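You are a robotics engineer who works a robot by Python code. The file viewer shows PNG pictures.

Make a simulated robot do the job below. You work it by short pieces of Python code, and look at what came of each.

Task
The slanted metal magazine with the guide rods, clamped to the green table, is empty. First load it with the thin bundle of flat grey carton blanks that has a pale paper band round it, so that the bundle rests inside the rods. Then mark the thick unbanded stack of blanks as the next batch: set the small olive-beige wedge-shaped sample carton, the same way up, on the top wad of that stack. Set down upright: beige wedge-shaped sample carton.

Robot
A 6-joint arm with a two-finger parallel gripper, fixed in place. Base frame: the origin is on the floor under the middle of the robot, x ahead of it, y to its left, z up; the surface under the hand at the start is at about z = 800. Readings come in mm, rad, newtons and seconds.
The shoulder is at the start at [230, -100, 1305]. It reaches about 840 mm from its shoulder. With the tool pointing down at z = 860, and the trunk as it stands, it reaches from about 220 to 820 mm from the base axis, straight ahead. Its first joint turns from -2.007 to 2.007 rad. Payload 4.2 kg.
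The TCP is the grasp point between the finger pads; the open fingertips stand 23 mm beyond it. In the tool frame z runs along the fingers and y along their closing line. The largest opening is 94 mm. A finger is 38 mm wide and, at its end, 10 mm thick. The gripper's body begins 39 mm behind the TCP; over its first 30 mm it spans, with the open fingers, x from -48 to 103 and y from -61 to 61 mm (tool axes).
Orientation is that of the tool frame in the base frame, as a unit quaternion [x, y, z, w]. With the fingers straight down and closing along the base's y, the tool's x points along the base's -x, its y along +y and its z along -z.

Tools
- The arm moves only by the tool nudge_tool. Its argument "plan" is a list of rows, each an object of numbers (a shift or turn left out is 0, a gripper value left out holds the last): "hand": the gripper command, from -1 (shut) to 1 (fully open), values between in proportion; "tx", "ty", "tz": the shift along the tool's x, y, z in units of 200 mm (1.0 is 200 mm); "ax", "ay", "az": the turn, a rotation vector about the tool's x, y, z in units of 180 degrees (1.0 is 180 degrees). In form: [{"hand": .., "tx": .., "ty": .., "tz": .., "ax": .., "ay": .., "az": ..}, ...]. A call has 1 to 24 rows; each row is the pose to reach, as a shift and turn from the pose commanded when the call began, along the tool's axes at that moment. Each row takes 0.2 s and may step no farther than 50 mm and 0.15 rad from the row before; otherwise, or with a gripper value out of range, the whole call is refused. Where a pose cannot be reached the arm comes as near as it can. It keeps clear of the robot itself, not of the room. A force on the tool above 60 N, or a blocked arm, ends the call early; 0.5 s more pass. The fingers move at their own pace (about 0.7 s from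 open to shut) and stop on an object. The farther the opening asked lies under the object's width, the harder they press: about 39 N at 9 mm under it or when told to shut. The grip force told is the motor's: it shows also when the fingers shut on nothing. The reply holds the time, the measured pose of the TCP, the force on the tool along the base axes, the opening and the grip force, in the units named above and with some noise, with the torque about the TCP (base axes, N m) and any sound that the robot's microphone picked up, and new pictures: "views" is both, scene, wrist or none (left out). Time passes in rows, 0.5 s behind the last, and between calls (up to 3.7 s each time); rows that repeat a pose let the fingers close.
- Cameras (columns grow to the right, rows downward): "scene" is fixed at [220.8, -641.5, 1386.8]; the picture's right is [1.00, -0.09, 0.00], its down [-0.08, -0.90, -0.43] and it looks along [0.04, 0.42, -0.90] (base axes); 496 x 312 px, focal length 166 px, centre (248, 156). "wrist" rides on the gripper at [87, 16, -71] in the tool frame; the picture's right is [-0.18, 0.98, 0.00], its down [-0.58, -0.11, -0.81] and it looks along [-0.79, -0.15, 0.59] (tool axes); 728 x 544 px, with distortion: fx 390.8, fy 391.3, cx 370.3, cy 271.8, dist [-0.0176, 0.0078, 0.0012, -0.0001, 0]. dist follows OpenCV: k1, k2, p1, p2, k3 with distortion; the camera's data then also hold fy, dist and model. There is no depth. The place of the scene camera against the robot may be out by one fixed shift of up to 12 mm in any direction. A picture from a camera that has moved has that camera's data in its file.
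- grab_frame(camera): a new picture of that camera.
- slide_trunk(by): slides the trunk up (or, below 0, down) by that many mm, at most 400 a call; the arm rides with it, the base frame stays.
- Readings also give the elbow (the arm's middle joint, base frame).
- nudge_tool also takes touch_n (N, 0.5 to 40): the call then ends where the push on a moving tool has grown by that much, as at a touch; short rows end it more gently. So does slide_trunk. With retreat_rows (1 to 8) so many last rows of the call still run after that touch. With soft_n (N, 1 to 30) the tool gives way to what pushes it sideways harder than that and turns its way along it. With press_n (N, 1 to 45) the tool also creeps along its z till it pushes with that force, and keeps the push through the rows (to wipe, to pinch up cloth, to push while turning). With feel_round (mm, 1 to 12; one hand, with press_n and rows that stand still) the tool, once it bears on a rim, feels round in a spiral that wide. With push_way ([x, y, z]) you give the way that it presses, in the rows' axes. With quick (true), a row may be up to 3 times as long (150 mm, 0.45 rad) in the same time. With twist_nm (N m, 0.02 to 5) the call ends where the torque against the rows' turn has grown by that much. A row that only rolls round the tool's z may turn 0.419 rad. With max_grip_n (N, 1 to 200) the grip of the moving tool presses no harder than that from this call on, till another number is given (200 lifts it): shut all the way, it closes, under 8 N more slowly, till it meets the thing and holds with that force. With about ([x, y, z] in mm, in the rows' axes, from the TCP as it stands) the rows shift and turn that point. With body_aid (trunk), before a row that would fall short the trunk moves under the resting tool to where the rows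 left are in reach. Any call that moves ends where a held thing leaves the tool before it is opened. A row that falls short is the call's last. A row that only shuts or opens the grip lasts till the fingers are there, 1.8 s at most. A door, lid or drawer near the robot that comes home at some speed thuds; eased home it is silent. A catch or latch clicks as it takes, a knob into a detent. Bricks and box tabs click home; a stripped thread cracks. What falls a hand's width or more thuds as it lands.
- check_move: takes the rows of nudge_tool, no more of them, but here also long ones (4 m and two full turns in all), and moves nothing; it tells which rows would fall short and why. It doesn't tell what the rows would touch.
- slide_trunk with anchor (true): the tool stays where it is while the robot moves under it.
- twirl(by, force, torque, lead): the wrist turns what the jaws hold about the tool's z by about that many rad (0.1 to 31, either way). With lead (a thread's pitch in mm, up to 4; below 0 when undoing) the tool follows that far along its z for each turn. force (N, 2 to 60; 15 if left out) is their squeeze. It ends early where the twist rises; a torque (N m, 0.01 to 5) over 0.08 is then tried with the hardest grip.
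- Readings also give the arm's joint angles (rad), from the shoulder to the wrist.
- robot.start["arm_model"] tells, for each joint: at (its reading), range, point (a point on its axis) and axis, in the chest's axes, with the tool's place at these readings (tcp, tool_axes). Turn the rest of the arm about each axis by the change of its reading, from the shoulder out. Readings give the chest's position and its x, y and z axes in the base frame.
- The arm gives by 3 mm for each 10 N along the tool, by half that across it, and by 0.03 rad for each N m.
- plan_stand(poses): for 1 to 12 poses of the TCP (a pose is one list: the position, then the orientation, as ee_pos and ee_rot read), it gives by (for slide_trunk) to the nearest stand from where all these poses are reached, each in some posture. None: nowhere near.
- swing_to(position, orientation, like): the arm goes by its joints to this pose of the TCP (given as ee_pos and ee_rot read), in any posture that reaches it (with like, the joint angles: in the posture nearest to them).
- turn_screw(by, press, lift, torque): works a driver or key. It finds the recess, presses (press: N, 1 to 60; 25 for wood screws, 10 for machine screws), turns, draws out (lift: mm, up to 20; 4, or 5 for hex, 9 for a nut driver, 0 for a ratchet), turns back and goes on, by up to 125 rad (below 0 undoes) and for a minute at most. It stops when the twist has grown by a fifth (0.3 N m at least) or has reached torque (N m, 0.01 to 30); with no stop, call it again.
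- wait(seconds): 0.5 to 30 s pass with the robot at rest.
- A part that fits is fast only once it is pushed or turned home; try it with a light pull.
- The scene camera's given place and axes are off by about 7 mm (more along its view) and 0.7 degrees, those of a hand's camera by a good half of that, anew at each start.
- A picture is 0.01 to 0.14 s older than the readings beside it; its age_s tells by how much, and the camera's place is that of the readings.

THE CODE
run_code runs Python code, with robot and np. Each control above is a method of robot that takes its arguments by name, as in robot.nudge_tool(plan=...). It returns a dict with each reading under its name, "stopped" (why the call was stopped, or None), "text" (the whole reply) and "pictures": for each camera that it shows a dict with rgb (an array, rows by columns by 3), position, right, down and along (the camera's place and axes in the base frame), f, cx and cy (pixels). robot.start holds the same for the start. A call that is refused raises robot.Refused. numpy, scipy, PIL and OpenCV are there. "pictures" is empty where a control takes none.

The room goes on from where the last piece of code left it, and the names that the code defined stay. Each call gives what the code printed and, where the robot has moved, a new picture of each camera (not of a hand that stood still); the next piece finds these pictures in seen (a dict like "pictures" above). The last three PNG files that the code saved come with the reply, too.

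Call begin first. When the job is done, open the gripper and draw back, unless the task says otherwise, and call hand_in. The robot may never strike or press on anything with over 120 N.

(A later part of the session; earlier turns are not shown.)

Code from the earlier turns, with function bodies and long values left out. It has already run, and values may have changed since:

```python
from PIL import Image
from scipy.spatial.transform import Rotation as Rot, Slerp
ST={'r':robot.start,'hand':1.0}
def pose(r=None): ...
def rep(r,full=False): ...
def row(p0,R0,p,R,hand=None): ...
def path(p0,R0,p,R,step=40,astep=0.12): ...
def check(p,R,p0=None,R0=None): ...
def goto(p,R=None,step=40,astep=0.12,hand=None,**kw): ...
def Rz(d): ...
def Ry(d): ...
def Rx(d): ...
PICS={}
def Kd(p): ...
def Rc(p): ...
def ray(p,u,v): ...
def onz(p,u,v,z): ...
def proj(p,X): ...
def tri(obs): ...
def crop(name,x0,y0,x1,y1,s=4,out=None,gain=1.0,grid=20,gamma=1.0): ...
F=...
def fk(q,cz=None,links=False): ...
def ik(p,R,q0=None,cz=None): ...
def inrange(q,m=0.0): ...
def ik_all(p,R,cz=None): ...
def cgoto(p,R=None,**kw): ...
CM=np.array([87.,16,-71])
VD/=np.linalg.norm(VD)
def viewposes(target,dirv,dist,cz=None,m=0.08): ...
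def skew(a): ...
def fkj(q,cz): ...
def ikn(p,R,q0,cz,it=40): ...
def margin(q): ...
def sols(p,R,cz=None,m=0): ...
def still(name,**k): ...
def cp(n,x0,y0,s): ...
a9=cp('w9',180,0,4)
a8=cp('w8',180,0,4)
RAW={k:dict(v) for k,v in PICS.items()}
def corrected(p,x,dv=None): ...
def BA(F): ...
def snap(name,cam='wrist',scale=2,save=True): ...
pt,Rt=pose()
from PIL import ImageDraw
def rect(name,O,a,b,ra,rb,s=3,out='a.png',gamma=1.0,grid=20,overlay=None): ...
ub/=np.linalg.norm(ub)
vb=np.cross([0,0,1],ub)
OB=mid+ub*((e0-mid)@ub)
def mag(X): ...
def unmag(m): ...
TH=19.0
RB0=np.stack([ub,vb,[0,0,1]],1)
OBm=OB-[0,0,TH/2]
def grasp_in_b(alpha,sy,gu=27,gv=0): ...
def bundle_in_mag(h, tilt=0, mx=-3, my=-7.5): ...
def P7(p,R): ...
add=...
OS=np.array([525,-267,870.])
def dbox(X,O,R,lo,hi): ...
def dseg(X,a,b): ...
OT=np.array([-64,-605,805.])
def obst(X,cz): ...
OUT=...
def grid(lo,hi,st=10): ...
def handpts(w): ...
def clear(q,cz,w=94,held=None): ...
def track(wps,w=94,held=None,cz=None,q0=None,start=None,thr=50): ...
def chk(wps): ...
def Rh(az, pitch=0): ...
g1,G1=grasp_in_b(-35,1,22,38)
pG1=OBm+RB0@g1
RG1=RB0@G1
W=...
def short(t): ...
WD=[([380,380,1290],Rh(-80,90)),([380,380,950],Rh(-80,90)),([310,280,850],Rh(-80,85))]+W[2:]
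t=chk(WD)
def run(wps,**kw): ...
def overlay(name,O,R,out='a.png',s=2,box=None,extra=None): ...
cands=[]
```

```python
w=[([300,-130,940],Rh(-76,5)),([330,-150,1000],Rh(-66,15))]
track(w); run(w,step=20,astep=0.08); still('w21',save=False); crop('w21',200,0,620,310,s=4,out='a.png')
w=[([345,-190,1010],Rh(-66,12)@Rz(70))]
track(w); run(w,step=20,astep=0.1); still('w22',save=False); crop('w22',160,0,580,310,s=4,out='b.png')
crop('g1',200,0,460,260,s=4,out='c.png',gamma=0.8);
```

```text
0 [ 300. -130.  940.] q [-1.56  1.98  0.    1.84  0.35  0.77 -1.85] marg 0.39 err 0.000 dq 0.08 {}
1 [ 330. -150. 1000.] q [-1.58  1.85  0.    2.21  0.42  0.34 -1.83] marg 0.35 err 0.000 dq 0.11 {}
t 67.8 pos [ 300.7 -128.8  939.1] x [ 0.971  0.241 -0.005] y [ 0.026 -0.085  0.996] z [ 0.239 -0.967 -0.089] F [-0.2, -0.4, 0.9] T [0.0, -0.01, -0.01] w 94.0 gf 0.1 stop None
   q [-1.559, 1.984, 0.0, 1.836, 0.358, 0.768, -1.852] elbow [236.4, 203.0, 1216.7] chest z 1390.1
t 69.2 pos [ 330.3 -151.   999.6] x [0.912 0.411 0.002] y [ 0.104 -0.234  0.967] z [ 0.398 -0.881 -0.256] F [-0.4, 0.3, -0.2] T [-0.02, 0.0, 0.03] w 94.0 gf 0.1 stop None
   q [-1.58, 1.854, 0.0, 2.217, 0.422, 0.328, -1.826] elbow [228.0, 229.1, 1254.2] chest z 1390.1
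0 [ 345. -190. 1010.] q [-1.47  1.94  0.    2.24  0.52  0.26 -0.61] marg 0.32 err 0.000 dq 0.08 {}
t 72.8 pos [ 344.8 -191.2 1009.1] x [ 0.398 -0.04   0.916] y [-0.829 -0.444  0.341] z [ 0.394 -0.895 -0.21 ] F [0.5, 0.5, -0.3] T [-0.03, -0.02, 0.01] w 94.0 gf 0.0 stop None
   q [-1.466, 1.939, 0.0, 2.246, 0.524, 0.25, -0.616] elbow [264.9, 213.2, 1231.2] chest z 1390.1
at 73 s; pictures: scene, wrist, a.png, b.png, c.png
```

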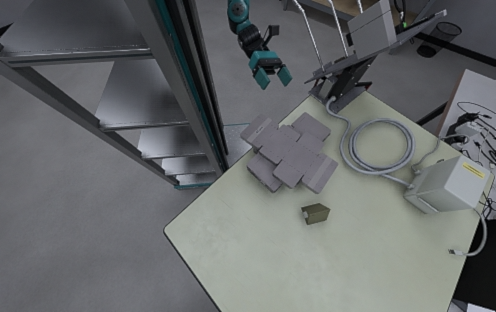

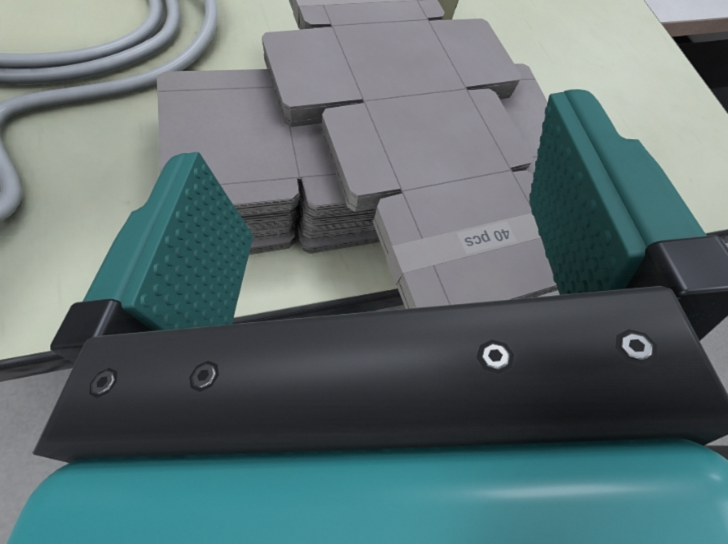

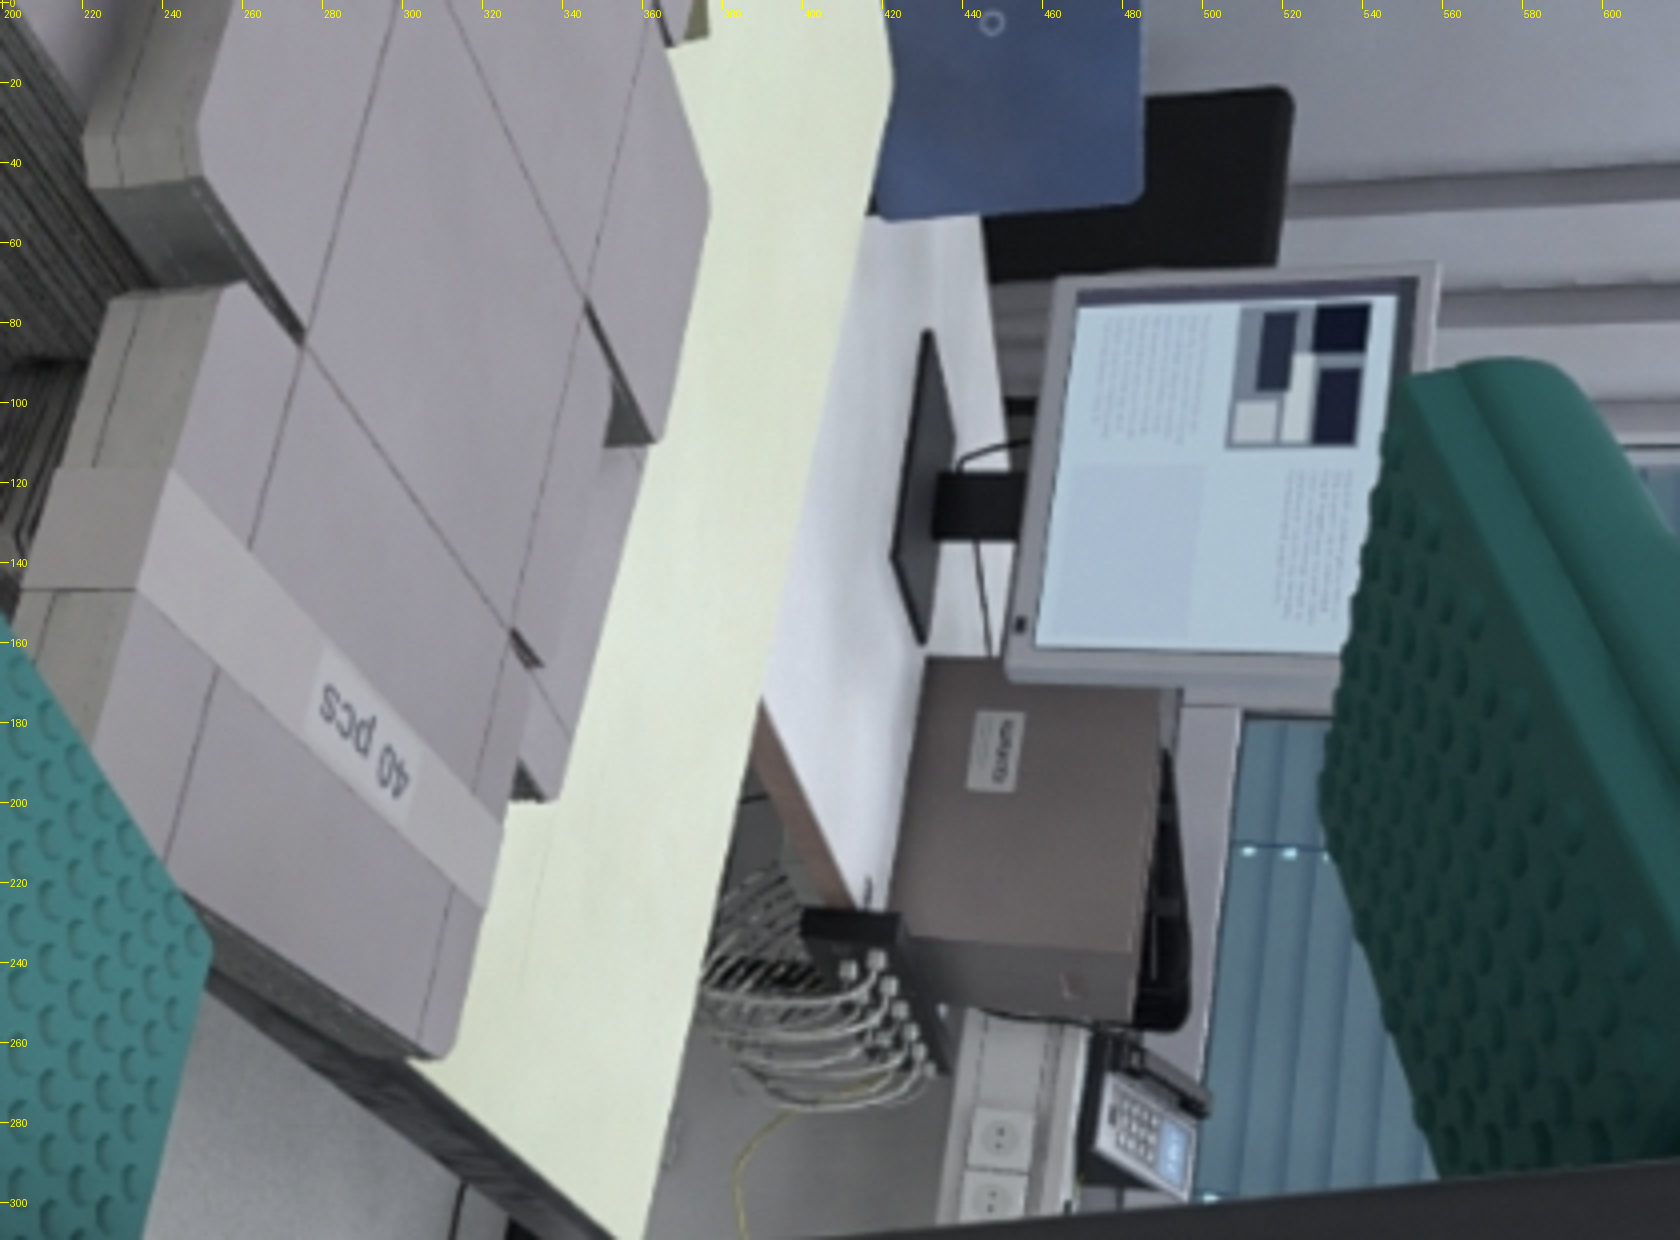

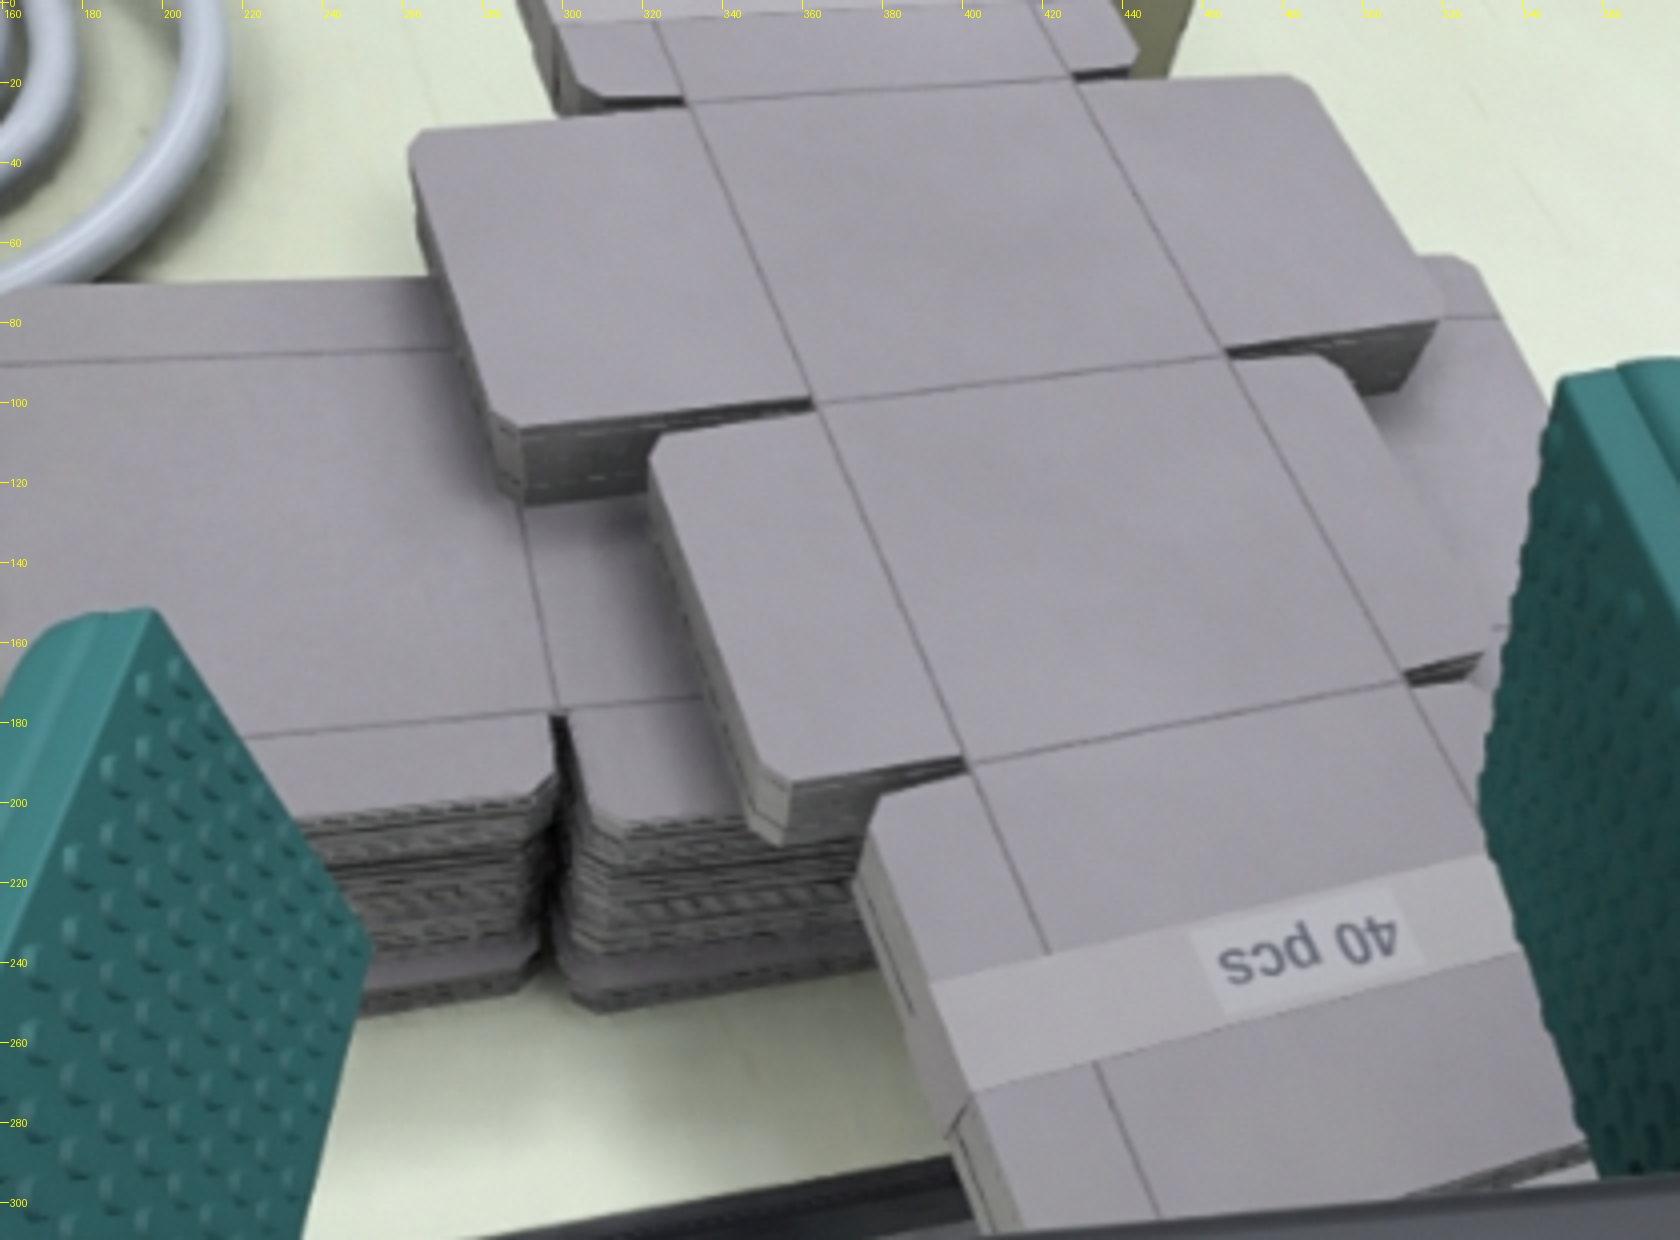

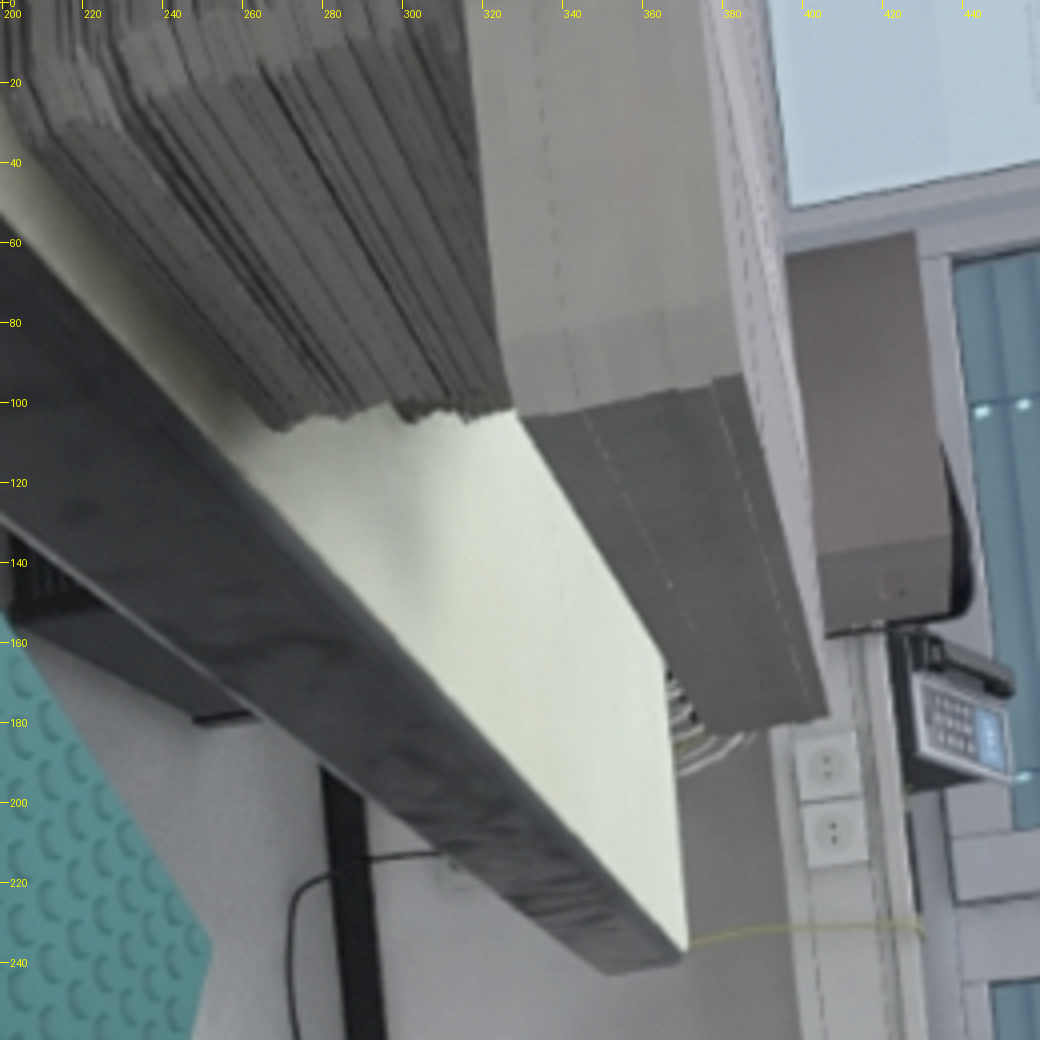

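```python
RAW['w23']=RAW['g1']; PICS['w23']=PICS['g1']
c21=cp('w21',200,0,4);c22=cp('w22',160,0,4);c23=cp('w23',200,0,4)
add2={'N1':[c21(304,345),c22(970,764)],'S1':[c21(511,628),c22(1404,678)],'S2':[c21(586,300),c22(1226,353)],'N2':[c22(816,403)],'N3':[c22(688,102)],'S3':[c22(1073,77)],'st1':[c22(559,708)],
'S0':[c21(415,1051),a9(228,484),a8(119,348)],
'bNn':[c21(217,666),c22(1093,1061),a9(491,255),a8(376,117)],'bNf':[c21(248,547),c22(1049,953),a9(556,302),a8(441,165)],
'bEn':[c21(136,589),c22(973,1092),a9(534,180),a8(415,39)],'bEf':[c21(170,469),c22(929,983),a9(597,228),a8(479,87)],
'chN':[c23(741,374),a9(409,109)]}
for k,v in add2.items(): F[k]=F.get(k,[])+v
CAL,DV,P=BA(F)
for v in RAW:
    if v[0] in 'wg': PICS[v]=corrected(RAW[v],CAL,DV.get(v))
for v in ('w9','w21','w22','w23','w16','w17'): print(v,DV[v])
for k in add: print(k,mag(P[k]).round(1),np.abs(tri(F[k])[1]).max())
for k in ['N1','N2','N3','N4','S0','S1','S2','S3','S4','bNn','bNf','bEn','bEf','chN']: print(k,(RB0.T@(P[k]-OB)).round(1),np.abs(tri(F[k])[1]).max())
for k in F:
    if k[0]=='c' or k[:2]=='st': print(k,P[k].round(1))
pp=corrected(RAW['w14'],CAL); print('cam in tool',Rt.T@(pp['position']-pt))
for (u,v) in [(197,152),(252,236),(549,94),(530,200)]:
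    o,d=ray(pp,u,v); o=Rt.T@(o-pt); d=Rt.T@d; print(o+d*(23-o[2])/d[2])
```

```text
cost 112.22373525142714 554 x [-6.188 -9.263 -5.134  1.879  4.357  7.365] sd [1.467 1.333 1.312 0.602 0.781 0.702]
w9 [-0.205 -0.268  0.261 -0.045  0.023  0.134]
w21 [ 0.324  0.388  0.367  0.345 -0.379  0.032]
w22 [-0.311  0.133  0.13   0.028  1.157 -0.194]
w23 [-0.038  0.015  0.008  0.016  0.034  0.015]
w16 [-0.155 -0.341 -0.282 -0.256 -0.015 -0.091]
w17 [-0.288  0.513 -0.211  0.094  0.121  0.029]
Cbase [-82.3   1.9  -1.2] 0.7
Bbase [82.9  2.1 -1. ] 0.5
Abase [ 84.9 -96.9   0.3] 0.9
Atip [ 89.9 -94.6 354.4] 1.0
Abend [ 85.6 -96.9 293.8] 1.0
Bbend [ 82.8   1.5 229.9] 1.4
Btip [ 87.7  29.2 290.7] 0.6
Cbend [-83.1   2.7 239.6] 1.3
Ctip [-86.1  22.9 306.4] 1.6
sTL [-105.4 -282.    -1.5] 0.3
sTM [   5.2 -281.7   -2.2] 0.7
sR1 [ 109.1 -103.8   -2.3] 0.3
sR2 [ 109.1 -124.3   -1.4] 0.5
sBR [105.2  84.   -2.5] 0.6
sBL [-105.7   82.8    0.4] 0.1
ledL [-65.2  76.   15.6] 0.5
ledR [64.  75.7 17.5] 0.5
blLO [-123.6 -174.2  115.9] 0.6
blLI [ -87.1 -174.   115.7] 0.4
blUI [ -87.9 -268.1  117.4] 0.4
blUO [-124.7 -268.1  117.5] 0.6
N1 [91.6 45.7 -3.1] 1.2
N2 [175.8  45.8  -3. ] 0.5
N3 [261.4  45.8  -3.2] 0.5
N4 [330.4  45.7  -4. ] 0.6
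S0 [ -1.7 -45.3  -4.4] 1.1
S1 [ 92.1 -44.7  -3.6] 0.8
S2 [175.7 -44.9  -3.6] 0.7
S3 [261.3 -44.9  -3.3] 0.6
S4 [330.8 -44.4  -3.8] 0.9
bNn [33.5 45.9 -2.9] 0.4
bNf [53.7 45.7 -3. ] 0.6
bEn [33.7 67.  -2.8] 0.2
bEf [53.3 66.9 -3.1] 0.3
chN [-1.  63.1 -2. ] 0.2
cR_far [ 475.9 -598.8  862.5]
cR_near [ 407.1 -608.   862.5]
cB_farS [ 479.7 -628.2  803. ]
cB_farN [ 471.9 -570.2  802.2]
cB_nearS [ 412.3 -637.1  801.9]
cB_nearN [ 404.1 -579.5  802.1]
st1 [ 424.8 -289.8  867.1]
st2 [ 552.5 -300.9  868.6]
st3 [ 239.9 -441.2  865.7]
st4 [ 297.  -510.4  867.1]
chN [ 300.4 -227.4  887.2]
cam in tool [ 80.705  16.213 -71.241]
[ 20.16 -48.01  23.  ]
[-17.646 -48.105  23.   ]
[20.135 49.489 23.   ]
[-17.003  49.635  23.   ]
at 73 s; pictures: none, as the robot has not moved
```

```python
MC=unmag([0.3,2.0,-1.6]); ZB=885.9
OB=OB+0.5*vb-0.3*ub; OB[2]=ZB; OBm=OB-[0,0,TH/2]; OS=OS+[0,0.6,-3]; OT[2]=802
pG1=OBm+RB0@g1
w=[([320,-140,990],Rh(-72,12)),(pG1-100*RG1[:,2]+[5,0,30],RG1),(pG1-75*RG1[:,2],RG1)]
track(w); run(w,step=20,astep=0.1,hand=0.3)
ST['r']=robot.wait(seconds=0.5)
print(chk([(pG1,RG1)]))
goto(pG1,RG1,step=8,touch_n=4)
still('g2',save=False); overlay('g2',OBm,RB0,s=2)
print(pose()[0]-pG1)
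```

```text
0 [ 320. -140.  990.] q [-1.52  1.85  0.    2.12  0.41  0.48 -1.85] marg 0.32 err 0.000 dq 0.08 {}
1 [ 287. -162.  906.] q [-1.55  2.14  0.    1.66  0.31  0.88 -1.82] marg 0.41 err 0.000 dq 0.10 {}
2 [ 286. -187.  876.] q [-1.55  2.25  0.    1.55  0.32  0.89 -1.82] marg 0.41 err 0.000 dq 0.06 {}
t 76.1 pos [ 319.3 -138.9  989. ] x [0.949 0.314 0.005] y [ 0.061 -0.2    0.978] z [ 0.308 -0.928 -0.209] F [-0.7, -0.7, -0.3] T [0.01, -0.01, -0.01] w 60.9 gf 0.1 stop None
   q [-1.529, 1.85, 0.0, 2.121, 0.4, 0.483, -1.84] elbow [245.1, 225.7, 1257.4] chest z 1390.1
t 77.5 pos [ 285.4 -162.9  904.8] x [ 0.985  0.173 -0.002] y [0.001 0.007 1.   ] z [ 0.173 -0.985  0.007] F [0.3, 1.0, 0.1] T [0.01, -0.01, 0.0] w 60.9 gf 0.1 stop None
   q [-1.552, 2.149, 0.0, 1.66, 0.307, 0.888, -1.812] elbow [235.6, 174.8, 1166.9] chest z 1390.1
t 78.3 pos [ 286.6 -186.2  878.2] x [0.985 0.17  0.002] y [-0.001 -0.002  1.   ] z [ 0.17  -0.985 -0.001] F [0.8, -0.1, 0.0] T [0.0, 0.01, 0.01] w 60.9 gf 0.0 stop None
   q [-1.543, 2.253, 0.0, 1.555, 0.314, 0.88, -1.815] elbow [236.5, 147.3, 1144.9] chest z 1390.1
every row is in reach
t 82.1 pos [ 300.3 -261.8  876.7] x [0.985 0.17  0.002] y [-0.001 -0.002  1.   ] z [ 0.17  -0.985 -0.001] F [1.1, 0.0, 0.3] T [-0.01, 0.04, -0.02] w 60.9 gf 0.0 stop None
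   q [-1.374, 2.386, 0.0, 1.567, 0.489, 0.696, -1.899] elbow [272.3, 106.2, 1109.5] chest z 1390.1
[ 1.124 -0.522  0.2  ]
at 83 s; pictures: scene, wrist, a.png
```

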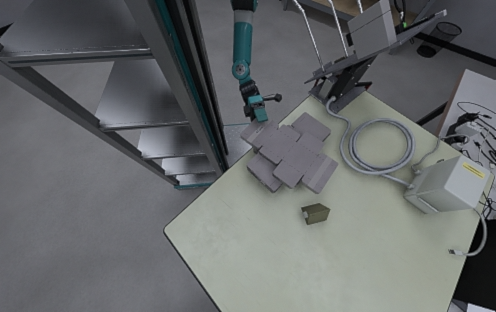

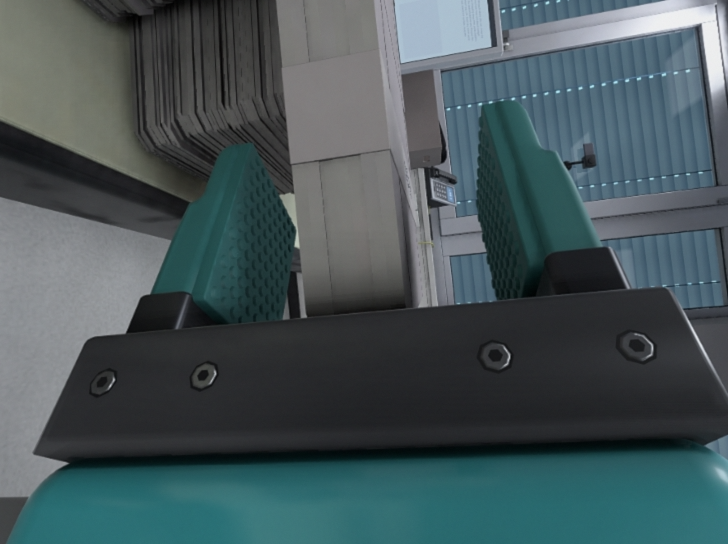

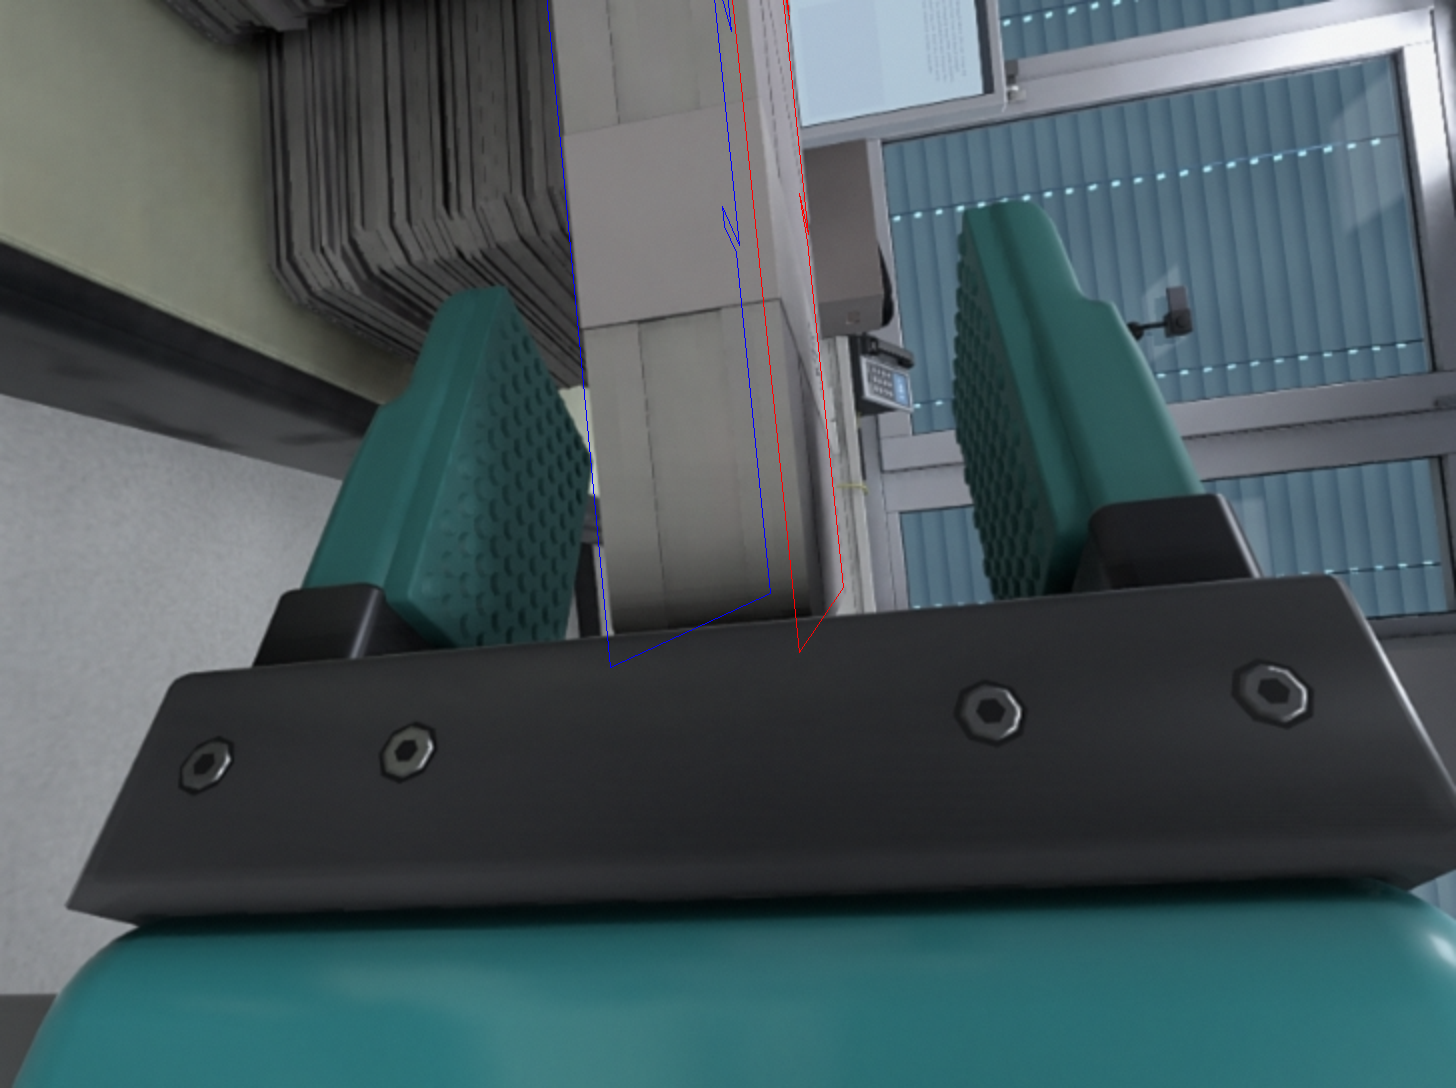

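```python
def grip(h,n=5,**kw):
    return rep(robot.nudge_tool(plan=[{'hand':h}]*n,**kw))
grip(-0.4,2)
grip(-1,4)
rep(robot.wait(seconds=0.5)); snap('g3',save=False)
p0,R0=pose(); pG1m,RG1m=p0.copy(),R0.copy()
goto(p0+[0,0,12],R0,step=3)
rep(robot.wait(seconds=0.6)); snap('g4',save=False)
Image.fromarray(np.hstack([PICS['g3']['rgb'][:330,200:560],PICS['g4']['rgb'][:330,200:560]])).resize((1440,660)).save('a.png')
```

```text
t 83.7 pos [ 300.3 -261.4  876.5] x [0.985 0.17  0.002] y [-0.001 -0.002  1.   ] z [ 0.17  -0.985 -0.001] F [0.4, 0.9, 0.5] T [-0.02, 0.0, 0.0] w 28.0 gf 0.0 stop None
   q [-1.375, 2.386, 0.0, 1.567, 0.487, 0.696, -1.897] elbow [275.2, 108.4, 1110.6] chest z 1390.1
t 84.9 pos [ 299.6 -261.9  876.5] x [0.985 0.17  0.002] y [-0.001 -0.002  1.   ] z [ 0.17  -0.985 -0.001] F [0.0, -0.3, 0.3] T [-0.01, 0.01, -0.01] w 19.6 gf 38.9 stop None
   q [-1.375, 2.386, 0.0, 1.566, 0.487, 0.698, -1.899] elbow [270.6, 105.5, 1109.4] chest z 1390.1
t 85.4 pos [ 299.6 -261.9  876.5] x [0.985 0.17  0.002] y [-0.001 -0.002  1.   ] z [ 0.17  -0.985 -0.001] F [0.8, 0.3, 1.4] T [0.01, 0.05, 0.0] w 19.6 gf 39.2 stop None
   q [-1.375, 2.386, 0.0, 1.566, 0.487, 0.698, -1.899] elbow [270.6, 105.5, 1109.4] chest z 1390.1
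t 86.5 pos [ 299.8 -261.6  886.3] x [ 0.985  0.171 -0.012] y [ 0.019 -0.035  0.999] z [ 0.17  -0.985 -0.038] F [0.1, 0.4, -8.0] T [0.92, 0.54, 0.02] w 19.6 gf 39.2 stop None
   q [-1.354, 2.347, 0.0, 1.648, 0.482, 0.62, -1.895] elbow [277.0, 121.7, 1116.7] chest z 1390.0
t 87.1 pos [ 299.7 -261.8  886.5] x [ 0.985  0.171 -0.012] y [ 0.019 -0.034  0.999] z [ 0.17  -0.985 -0.037] F [0.8, -1.1, -7.6] T [0.92, 0.58, 0.0] w 19.6 gf 39.3 stop None
   q [-1.354, 2.347, 0.0, 1.646, 0.482, 0.621, -1.895] elbow [277.0, 121.7, 1116.7] chest z 1390.1
at 87 s; pictures: scene, wrist, a.png
```

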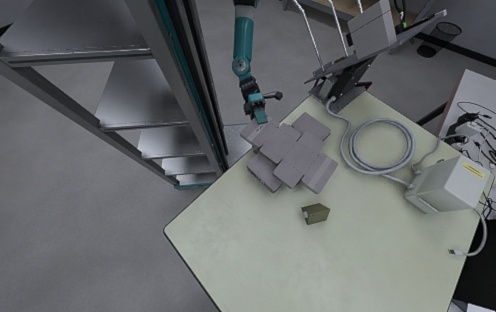

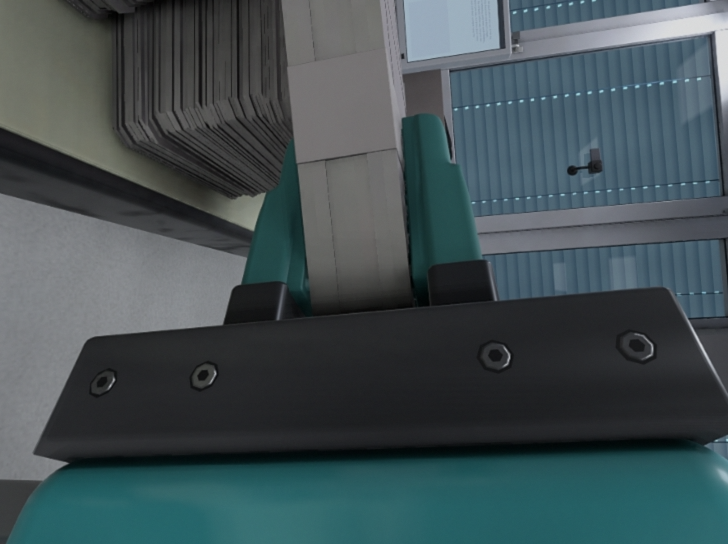

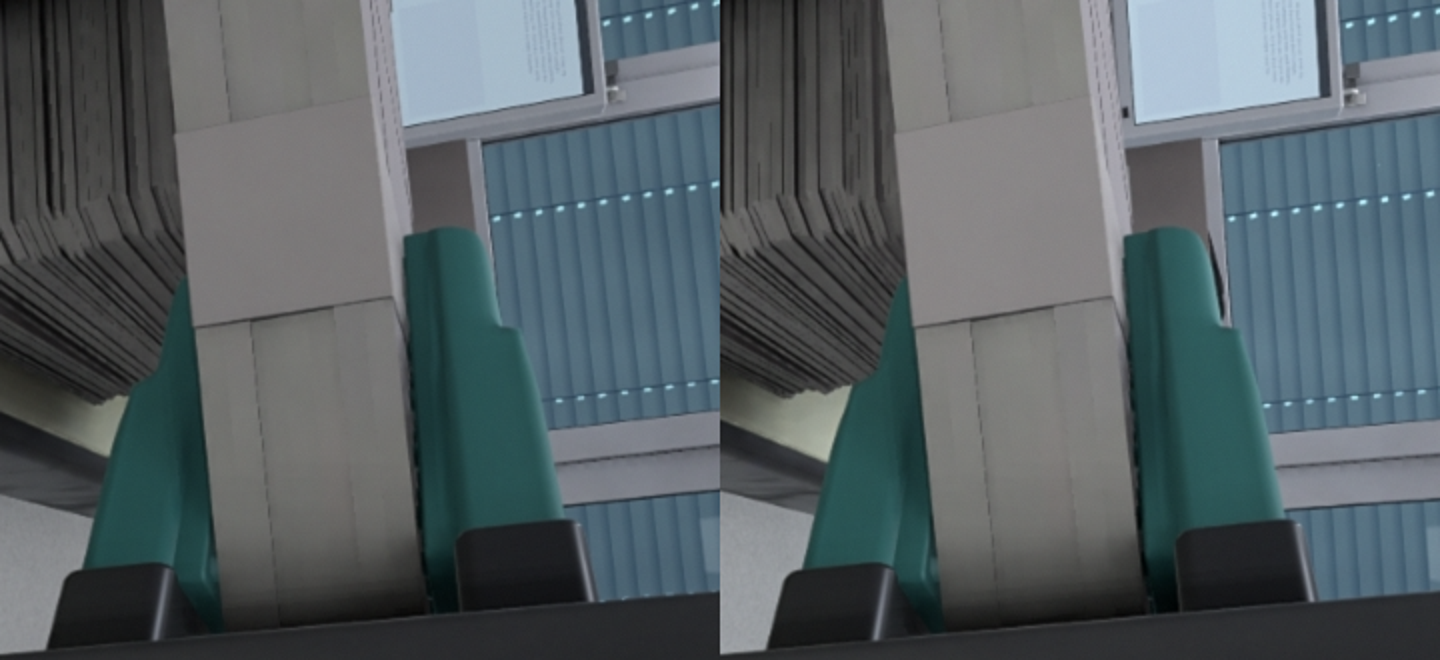

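```python
goto(pG1m+[0,0,22],RG1m,step=4,astep=0.015)
r=rep(robot.wait(seconds=1.0))
p0,R0=pose()
# in-hand pose from the grasp
gH=RB0.T@(pG1m-OBm); GH=RB0.T@RG1m; print(gH,GH)
Fz=np.array(r['ft_force']); T=np.array(r['wrist_torque']); lever=np.array([T[1],-T[0],0])/(-Fz[2])*1000; print('COM in bundle',gH+RB0.T@lever)
def tool_for(O,R,held): g,G=held; return O+R@g,R@G
def bundle_of(held,r=None):
    p,R=pose(r); g,G=held; Rb=R@G.T; return p-Rb@g,Rb
RB1=Rz(-83); OB1=np.array([305,-226,OBm[2]])
pT,RTt=tool_for(OB1,RB1,(gH,GH)); print(pT,RTt[:,2])
w=[(pT+[0,0,22],RTt),(pT,RTt)]
track(w,w=20,held=(gH,GH)); print(chk(w))
g2,G2=grasp_in_b(0,1,27,0); pG2,RG2=tool_for(OB1,RB1,(g2,G2))
print(robot.plan_stand(poses=[P7(pG2,RG2),P7(pG2-80*RG2[:,2],RG2)])['text'],sols(pG2,RG2))
```

```text
t 88.4 pos [ 298.  -261.   898.5] x [0.986 0.169 0.009] y [-0.013  0.02   1.   ] z [ 0.169 -0.985  0.022] F [-0.8, -0.2, -6.8] T [0.91, 0.56, 0.03] w 19.6 gf 38.9 stop None
   q [-1.374, 2.342, 0.0, 1.658, 0.478, 0.677, -1.868] elbow [278.8, 123.4, 1119.8] chest z 1390.1
t 89.4 pos [ 299.9 -260.2  898.2] x [0.985 0.172 0.012] y [-0.016  0.026  1.   ] z [ 0.172 -0.985  0.028] F [0.0, -0.2, -6.4] T [0.97, 0.59, 0.0] w 19.6 gf 38.8 stop None
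   q [-1.377, 2.347, 0.0, 1.646, 0.48, 0.693, -1.866] elbow [270.8, 118.3, 1119.0] chest z 1390.1
[23.093 37.648  0.1  ] [[ 0.576  0.     0.818]
 [ 0.818 -0.002 -0.576]
 [ 0.002  1.    -0.001]]
COM in bundle [195.465  -4.276   0.1  ]
[ 345.181 -244.333  876.5  ] [-0.472 -0.882 -0.001]
0 [ 345. -244.  898.] q [-0.41  2.18  0.    1.38  1.09  0.79 -2.51] marg 0.38 err 0.000 dq 0.20 {'wrist-table': 36, 'wrist-stack': 38, 'hand-table': 36, 'hand-stack': 15, 'bundle-stack': 22, 'bundle-carton': 28}
1 [ 345. -244.  876.] q [-0.42  2.27  0.    1.23  1.15  0.83 -2.59] marg 0.32 err 0.000 dq 0.08 {'wrist-table': 20, 'wrist-stack': 34, 'hand-table': 14, 'hand-stack': 5, 'bundle-stack': 0, 'bundle-carton': 19}
every row is in reach
by: 0.0 [array([-1.22 ,  2.364,  0.   ,  1.539,  0.638,  0.701, -2.016])]
at 89 s; pictures: scene, wrist
```

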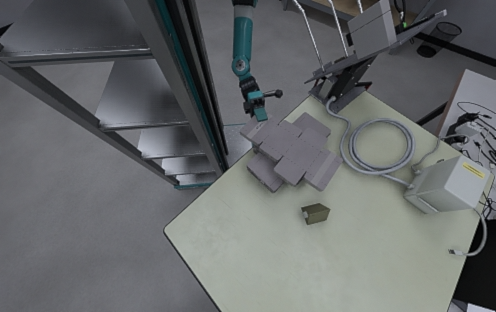

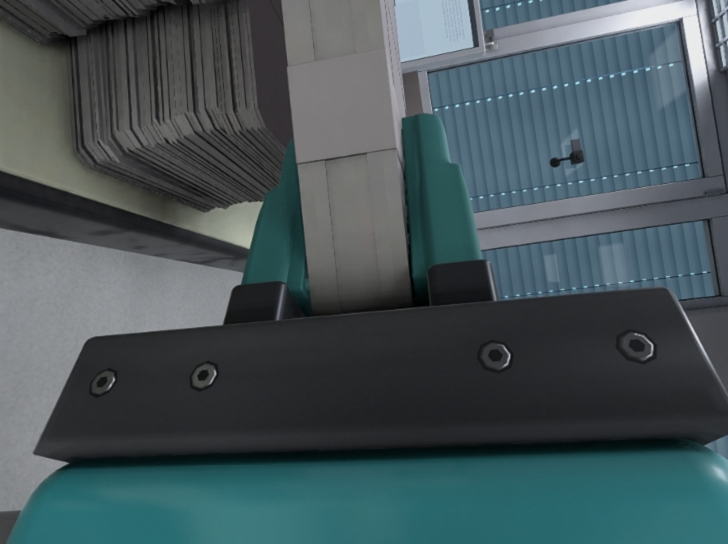

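```python
q,e=ikn(pT,RTt,[-0.42,2.27,0,1.23,1.15,0.83,-2.59],1390); p_,R_,J,L=fkj(q,1390)
print(L.round(),J[3:,3],J[3:,4])
for j in (3,4):
  for sgn in (1,-1):
    X=np.array([L[j]+sgn*J[3:,j]*t for t in (50,100)]); print(j,sgn,X.round(),{k:round(v.min()) for k,v in obst(X,1390).items() if v.min()<130})
goto(pT+[0,0,24],RTt,step=6,astep=0.04,touch_n=6)
rep(robot.wait(seconds=0.8));
```

```text
[[ 230. -101. 1290.]
 [ 230. -101. 1390.]
 [ 454.   -1. 1138.]
 [ 411.  -21.  906.]
 [ 429.  -88.  877.]
 [ 396. -150.  877.]] [-0.856 -0.381  0.349] [-0.458  0.247 -0.854]
3 1 [[368. -40. 924.]
 [325. -59. 941.]] {}
3 -1 [[453.  -2. 889.]
 [496.  18. 871.]] {'plate': 77, 'post': 99, 'rodC': 100}
4 1 [[406. -76. 834.]
 [383. -64. 791.]] {'table': 109}
4 -1 [[ 452. -101.  919.]
 [ 475. -113.  962.]] {'stack': 116, 'plate': 129}
t 93.3 pos [ 344.4 -246.1  899.2] x [ 0.882 -0.472  0.004] y [-0.007 -0.003  1.   ] z [-0.472 -0.882 -0.005] F [-0.3, 0.0, -7.1] T [1.13, -0.11, 0.01] w 19.6 gf 39.0 stop None
   q [-0.403, 2.176, 0.0, 1.401, 1.084, 0.784, -2.494] elbow [474.4, 4.0, 1160.0] chest z 1390.1
t 94.1 pos [ 344.5 -246.5  899.5] x [ 0.883 -0.469  0.005] y [-0.006 -0.001  1.   ] z [-0.469 -0.883 -0.004] F [1.2, -0.1, -7.9] T [1.13, -0.11, 0.0] w 19.6 gf 39.1 stop None
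   q [-0.403, 2.175, 0.0, 1.403, 1.084, 0.78, -2.494] elbow [474.4, 4.0, 1160.0] chest z 1390.1
at 94 s; pictures: scene, wrist
```

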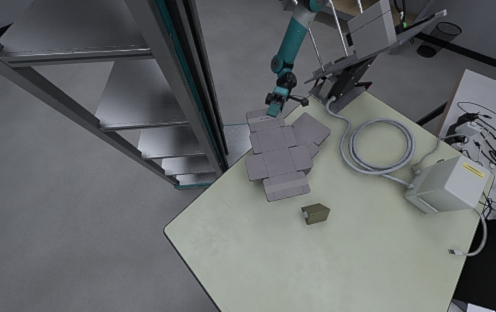

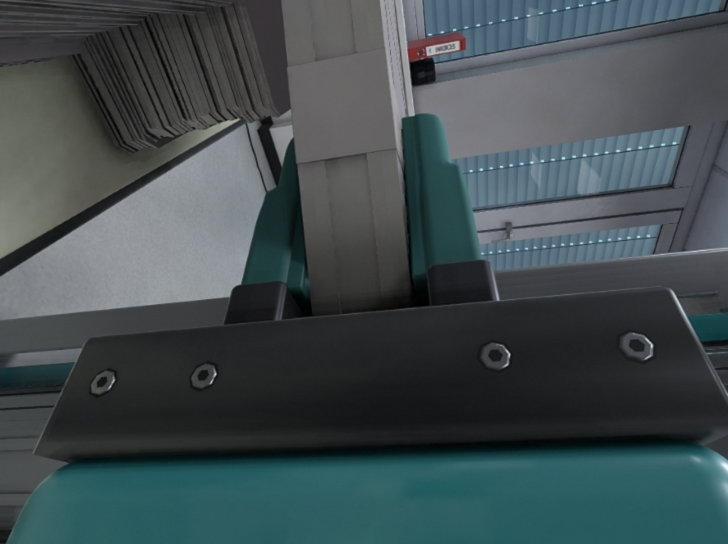

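```python
goto(pT+[0,0,5],RTt,step=5)
rep(robot.wait(seconds=0.5))
goto(pT+[0,0,-1],RTt,step=1.5,touch_n=3)
rep(robot.wait(seconds=0.8));
```

```text
t 95.9 pos [ 343.7 -243.5  884.4] x [ 0.882 -0.472  0.   ] y [0.    0.001 1.   ] z [-0.472 -0.882  0.001] F [-0.9, 0.2, -7.9] T [1.13, -0.12, 0.03] w 19.6 gf 38.6 stop None
   q [-0.414, 2.234, 0.0, 1.295, 1.124, 0.817, -2.559] elbow [464.3, 2.9, 1147.2] chest z 1390.1
t 96.4 pos [ 343.8 -243.5  884.3] x [ 0.881 -0.473  0.002] y [-0.001  0.003  1.   ] z [-0.473 -0.881  0.002] F [0.2, 0.5, -7.7] T [1.1, -0.13, 0.0] w 19.6 gf 39.3 stop None
   q [-0.414, 2.234, 0.0, 1.293, 1.124, 0.819, -2.559] elbow [464.3, 2.9, 1147.2] chest z 1390.1
t 97.9 pos [ 346.4 -243.3  876.9] x [ 0.882 -0.472  0.   ] y [0.    0.001 1.   ] z [-0.472 -0.882  0.001] F [-0.3, 0.4, -7.7] T [1.12, -0.12, 0.01] w 19.6 gf 38.8 stop None
   q [-0.415, 2.269, 0.0, 1.223, 1.157, 0.834, -2.606] elbow [453.1, -0.7, 1137.4] chest z 1390.1
t 98.7 pos [ 346.3 -243.3  877. ] x [ 0.881 -0.473  0.002] y [-0.001  0.003  1.   ] z [-0.473 -0.881  0.002] F [0.2, -0.1, -6.4] T [1.07, -0.12, 0.02] w 19.6 gf 39.2 stop None
   q [-0.415, 2.269, 0.0, 1.223, 1.159, 0.834, -2.606] elbow [453.1, -0.7, 1137.4] chest z 1390.1
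at 99 s; pictures: scene, wrist
```

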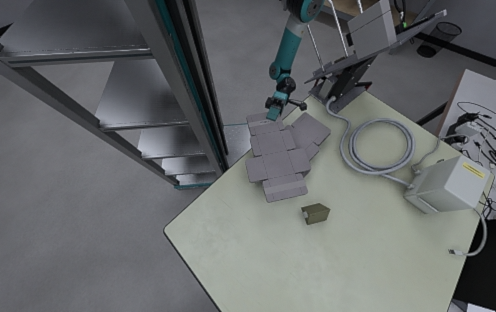

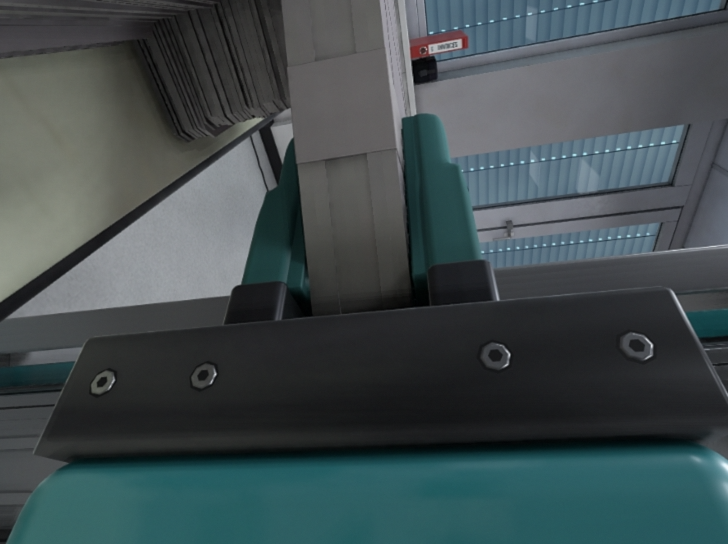

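```python
def rel(dp=(0,0,0),rv=(0,0,0),n=4,**kw):
    p0,R0=pose(); dp=np.array(dp,float); rv=np.array(rv,float)
    return rep(robot.nudge_tool(plan=[row(p0,R0,p0+dp*i/n,Rot.from_rotvec(rv*i/n).as_matrix()@R0) for i in range(1,n+1)],**kw))
rel([0,0,-1.2],np.array([1.07,-0.12,0])*0.025)
r=rep(robot.wait(seconds=0.8))
```

```text
t 99.9 pos [ 346.7 -243.8  877.1] x [ 0.882 -0.472  0.   ] y [0. 0. 1.] z [-0.472 -0.882  0.   ] F [-0.5, -0.8, -4.0] T [0.33, -0.01, 0.01] w 19.6 gf 39.3 stop None
   q [-0.415, 2.265, 0.0, 1.232, 1.148, 0.829, -2.595] elbow [454.0, 1.3, 1137.9] chest z 1390.1
t 100.7 pos [ 346.6 -243.8  877.1] x [ 0.882 -0.472  0.   ] y [0. 0. 1.] z [-0.472 -0.882  0.   ] F [0.4, -0.4, -4.9] T [0.33, -0.04, -0.01] w 19.6 gf 39.1 stop None
   q [-0.415, 2.265, 0.0, 1.232, 1.148, 0.829, -2.595] elbow [454.0, 1.3, 1137.9] chest z 1390.1
at 101 s; pictures: scene, wrist
```

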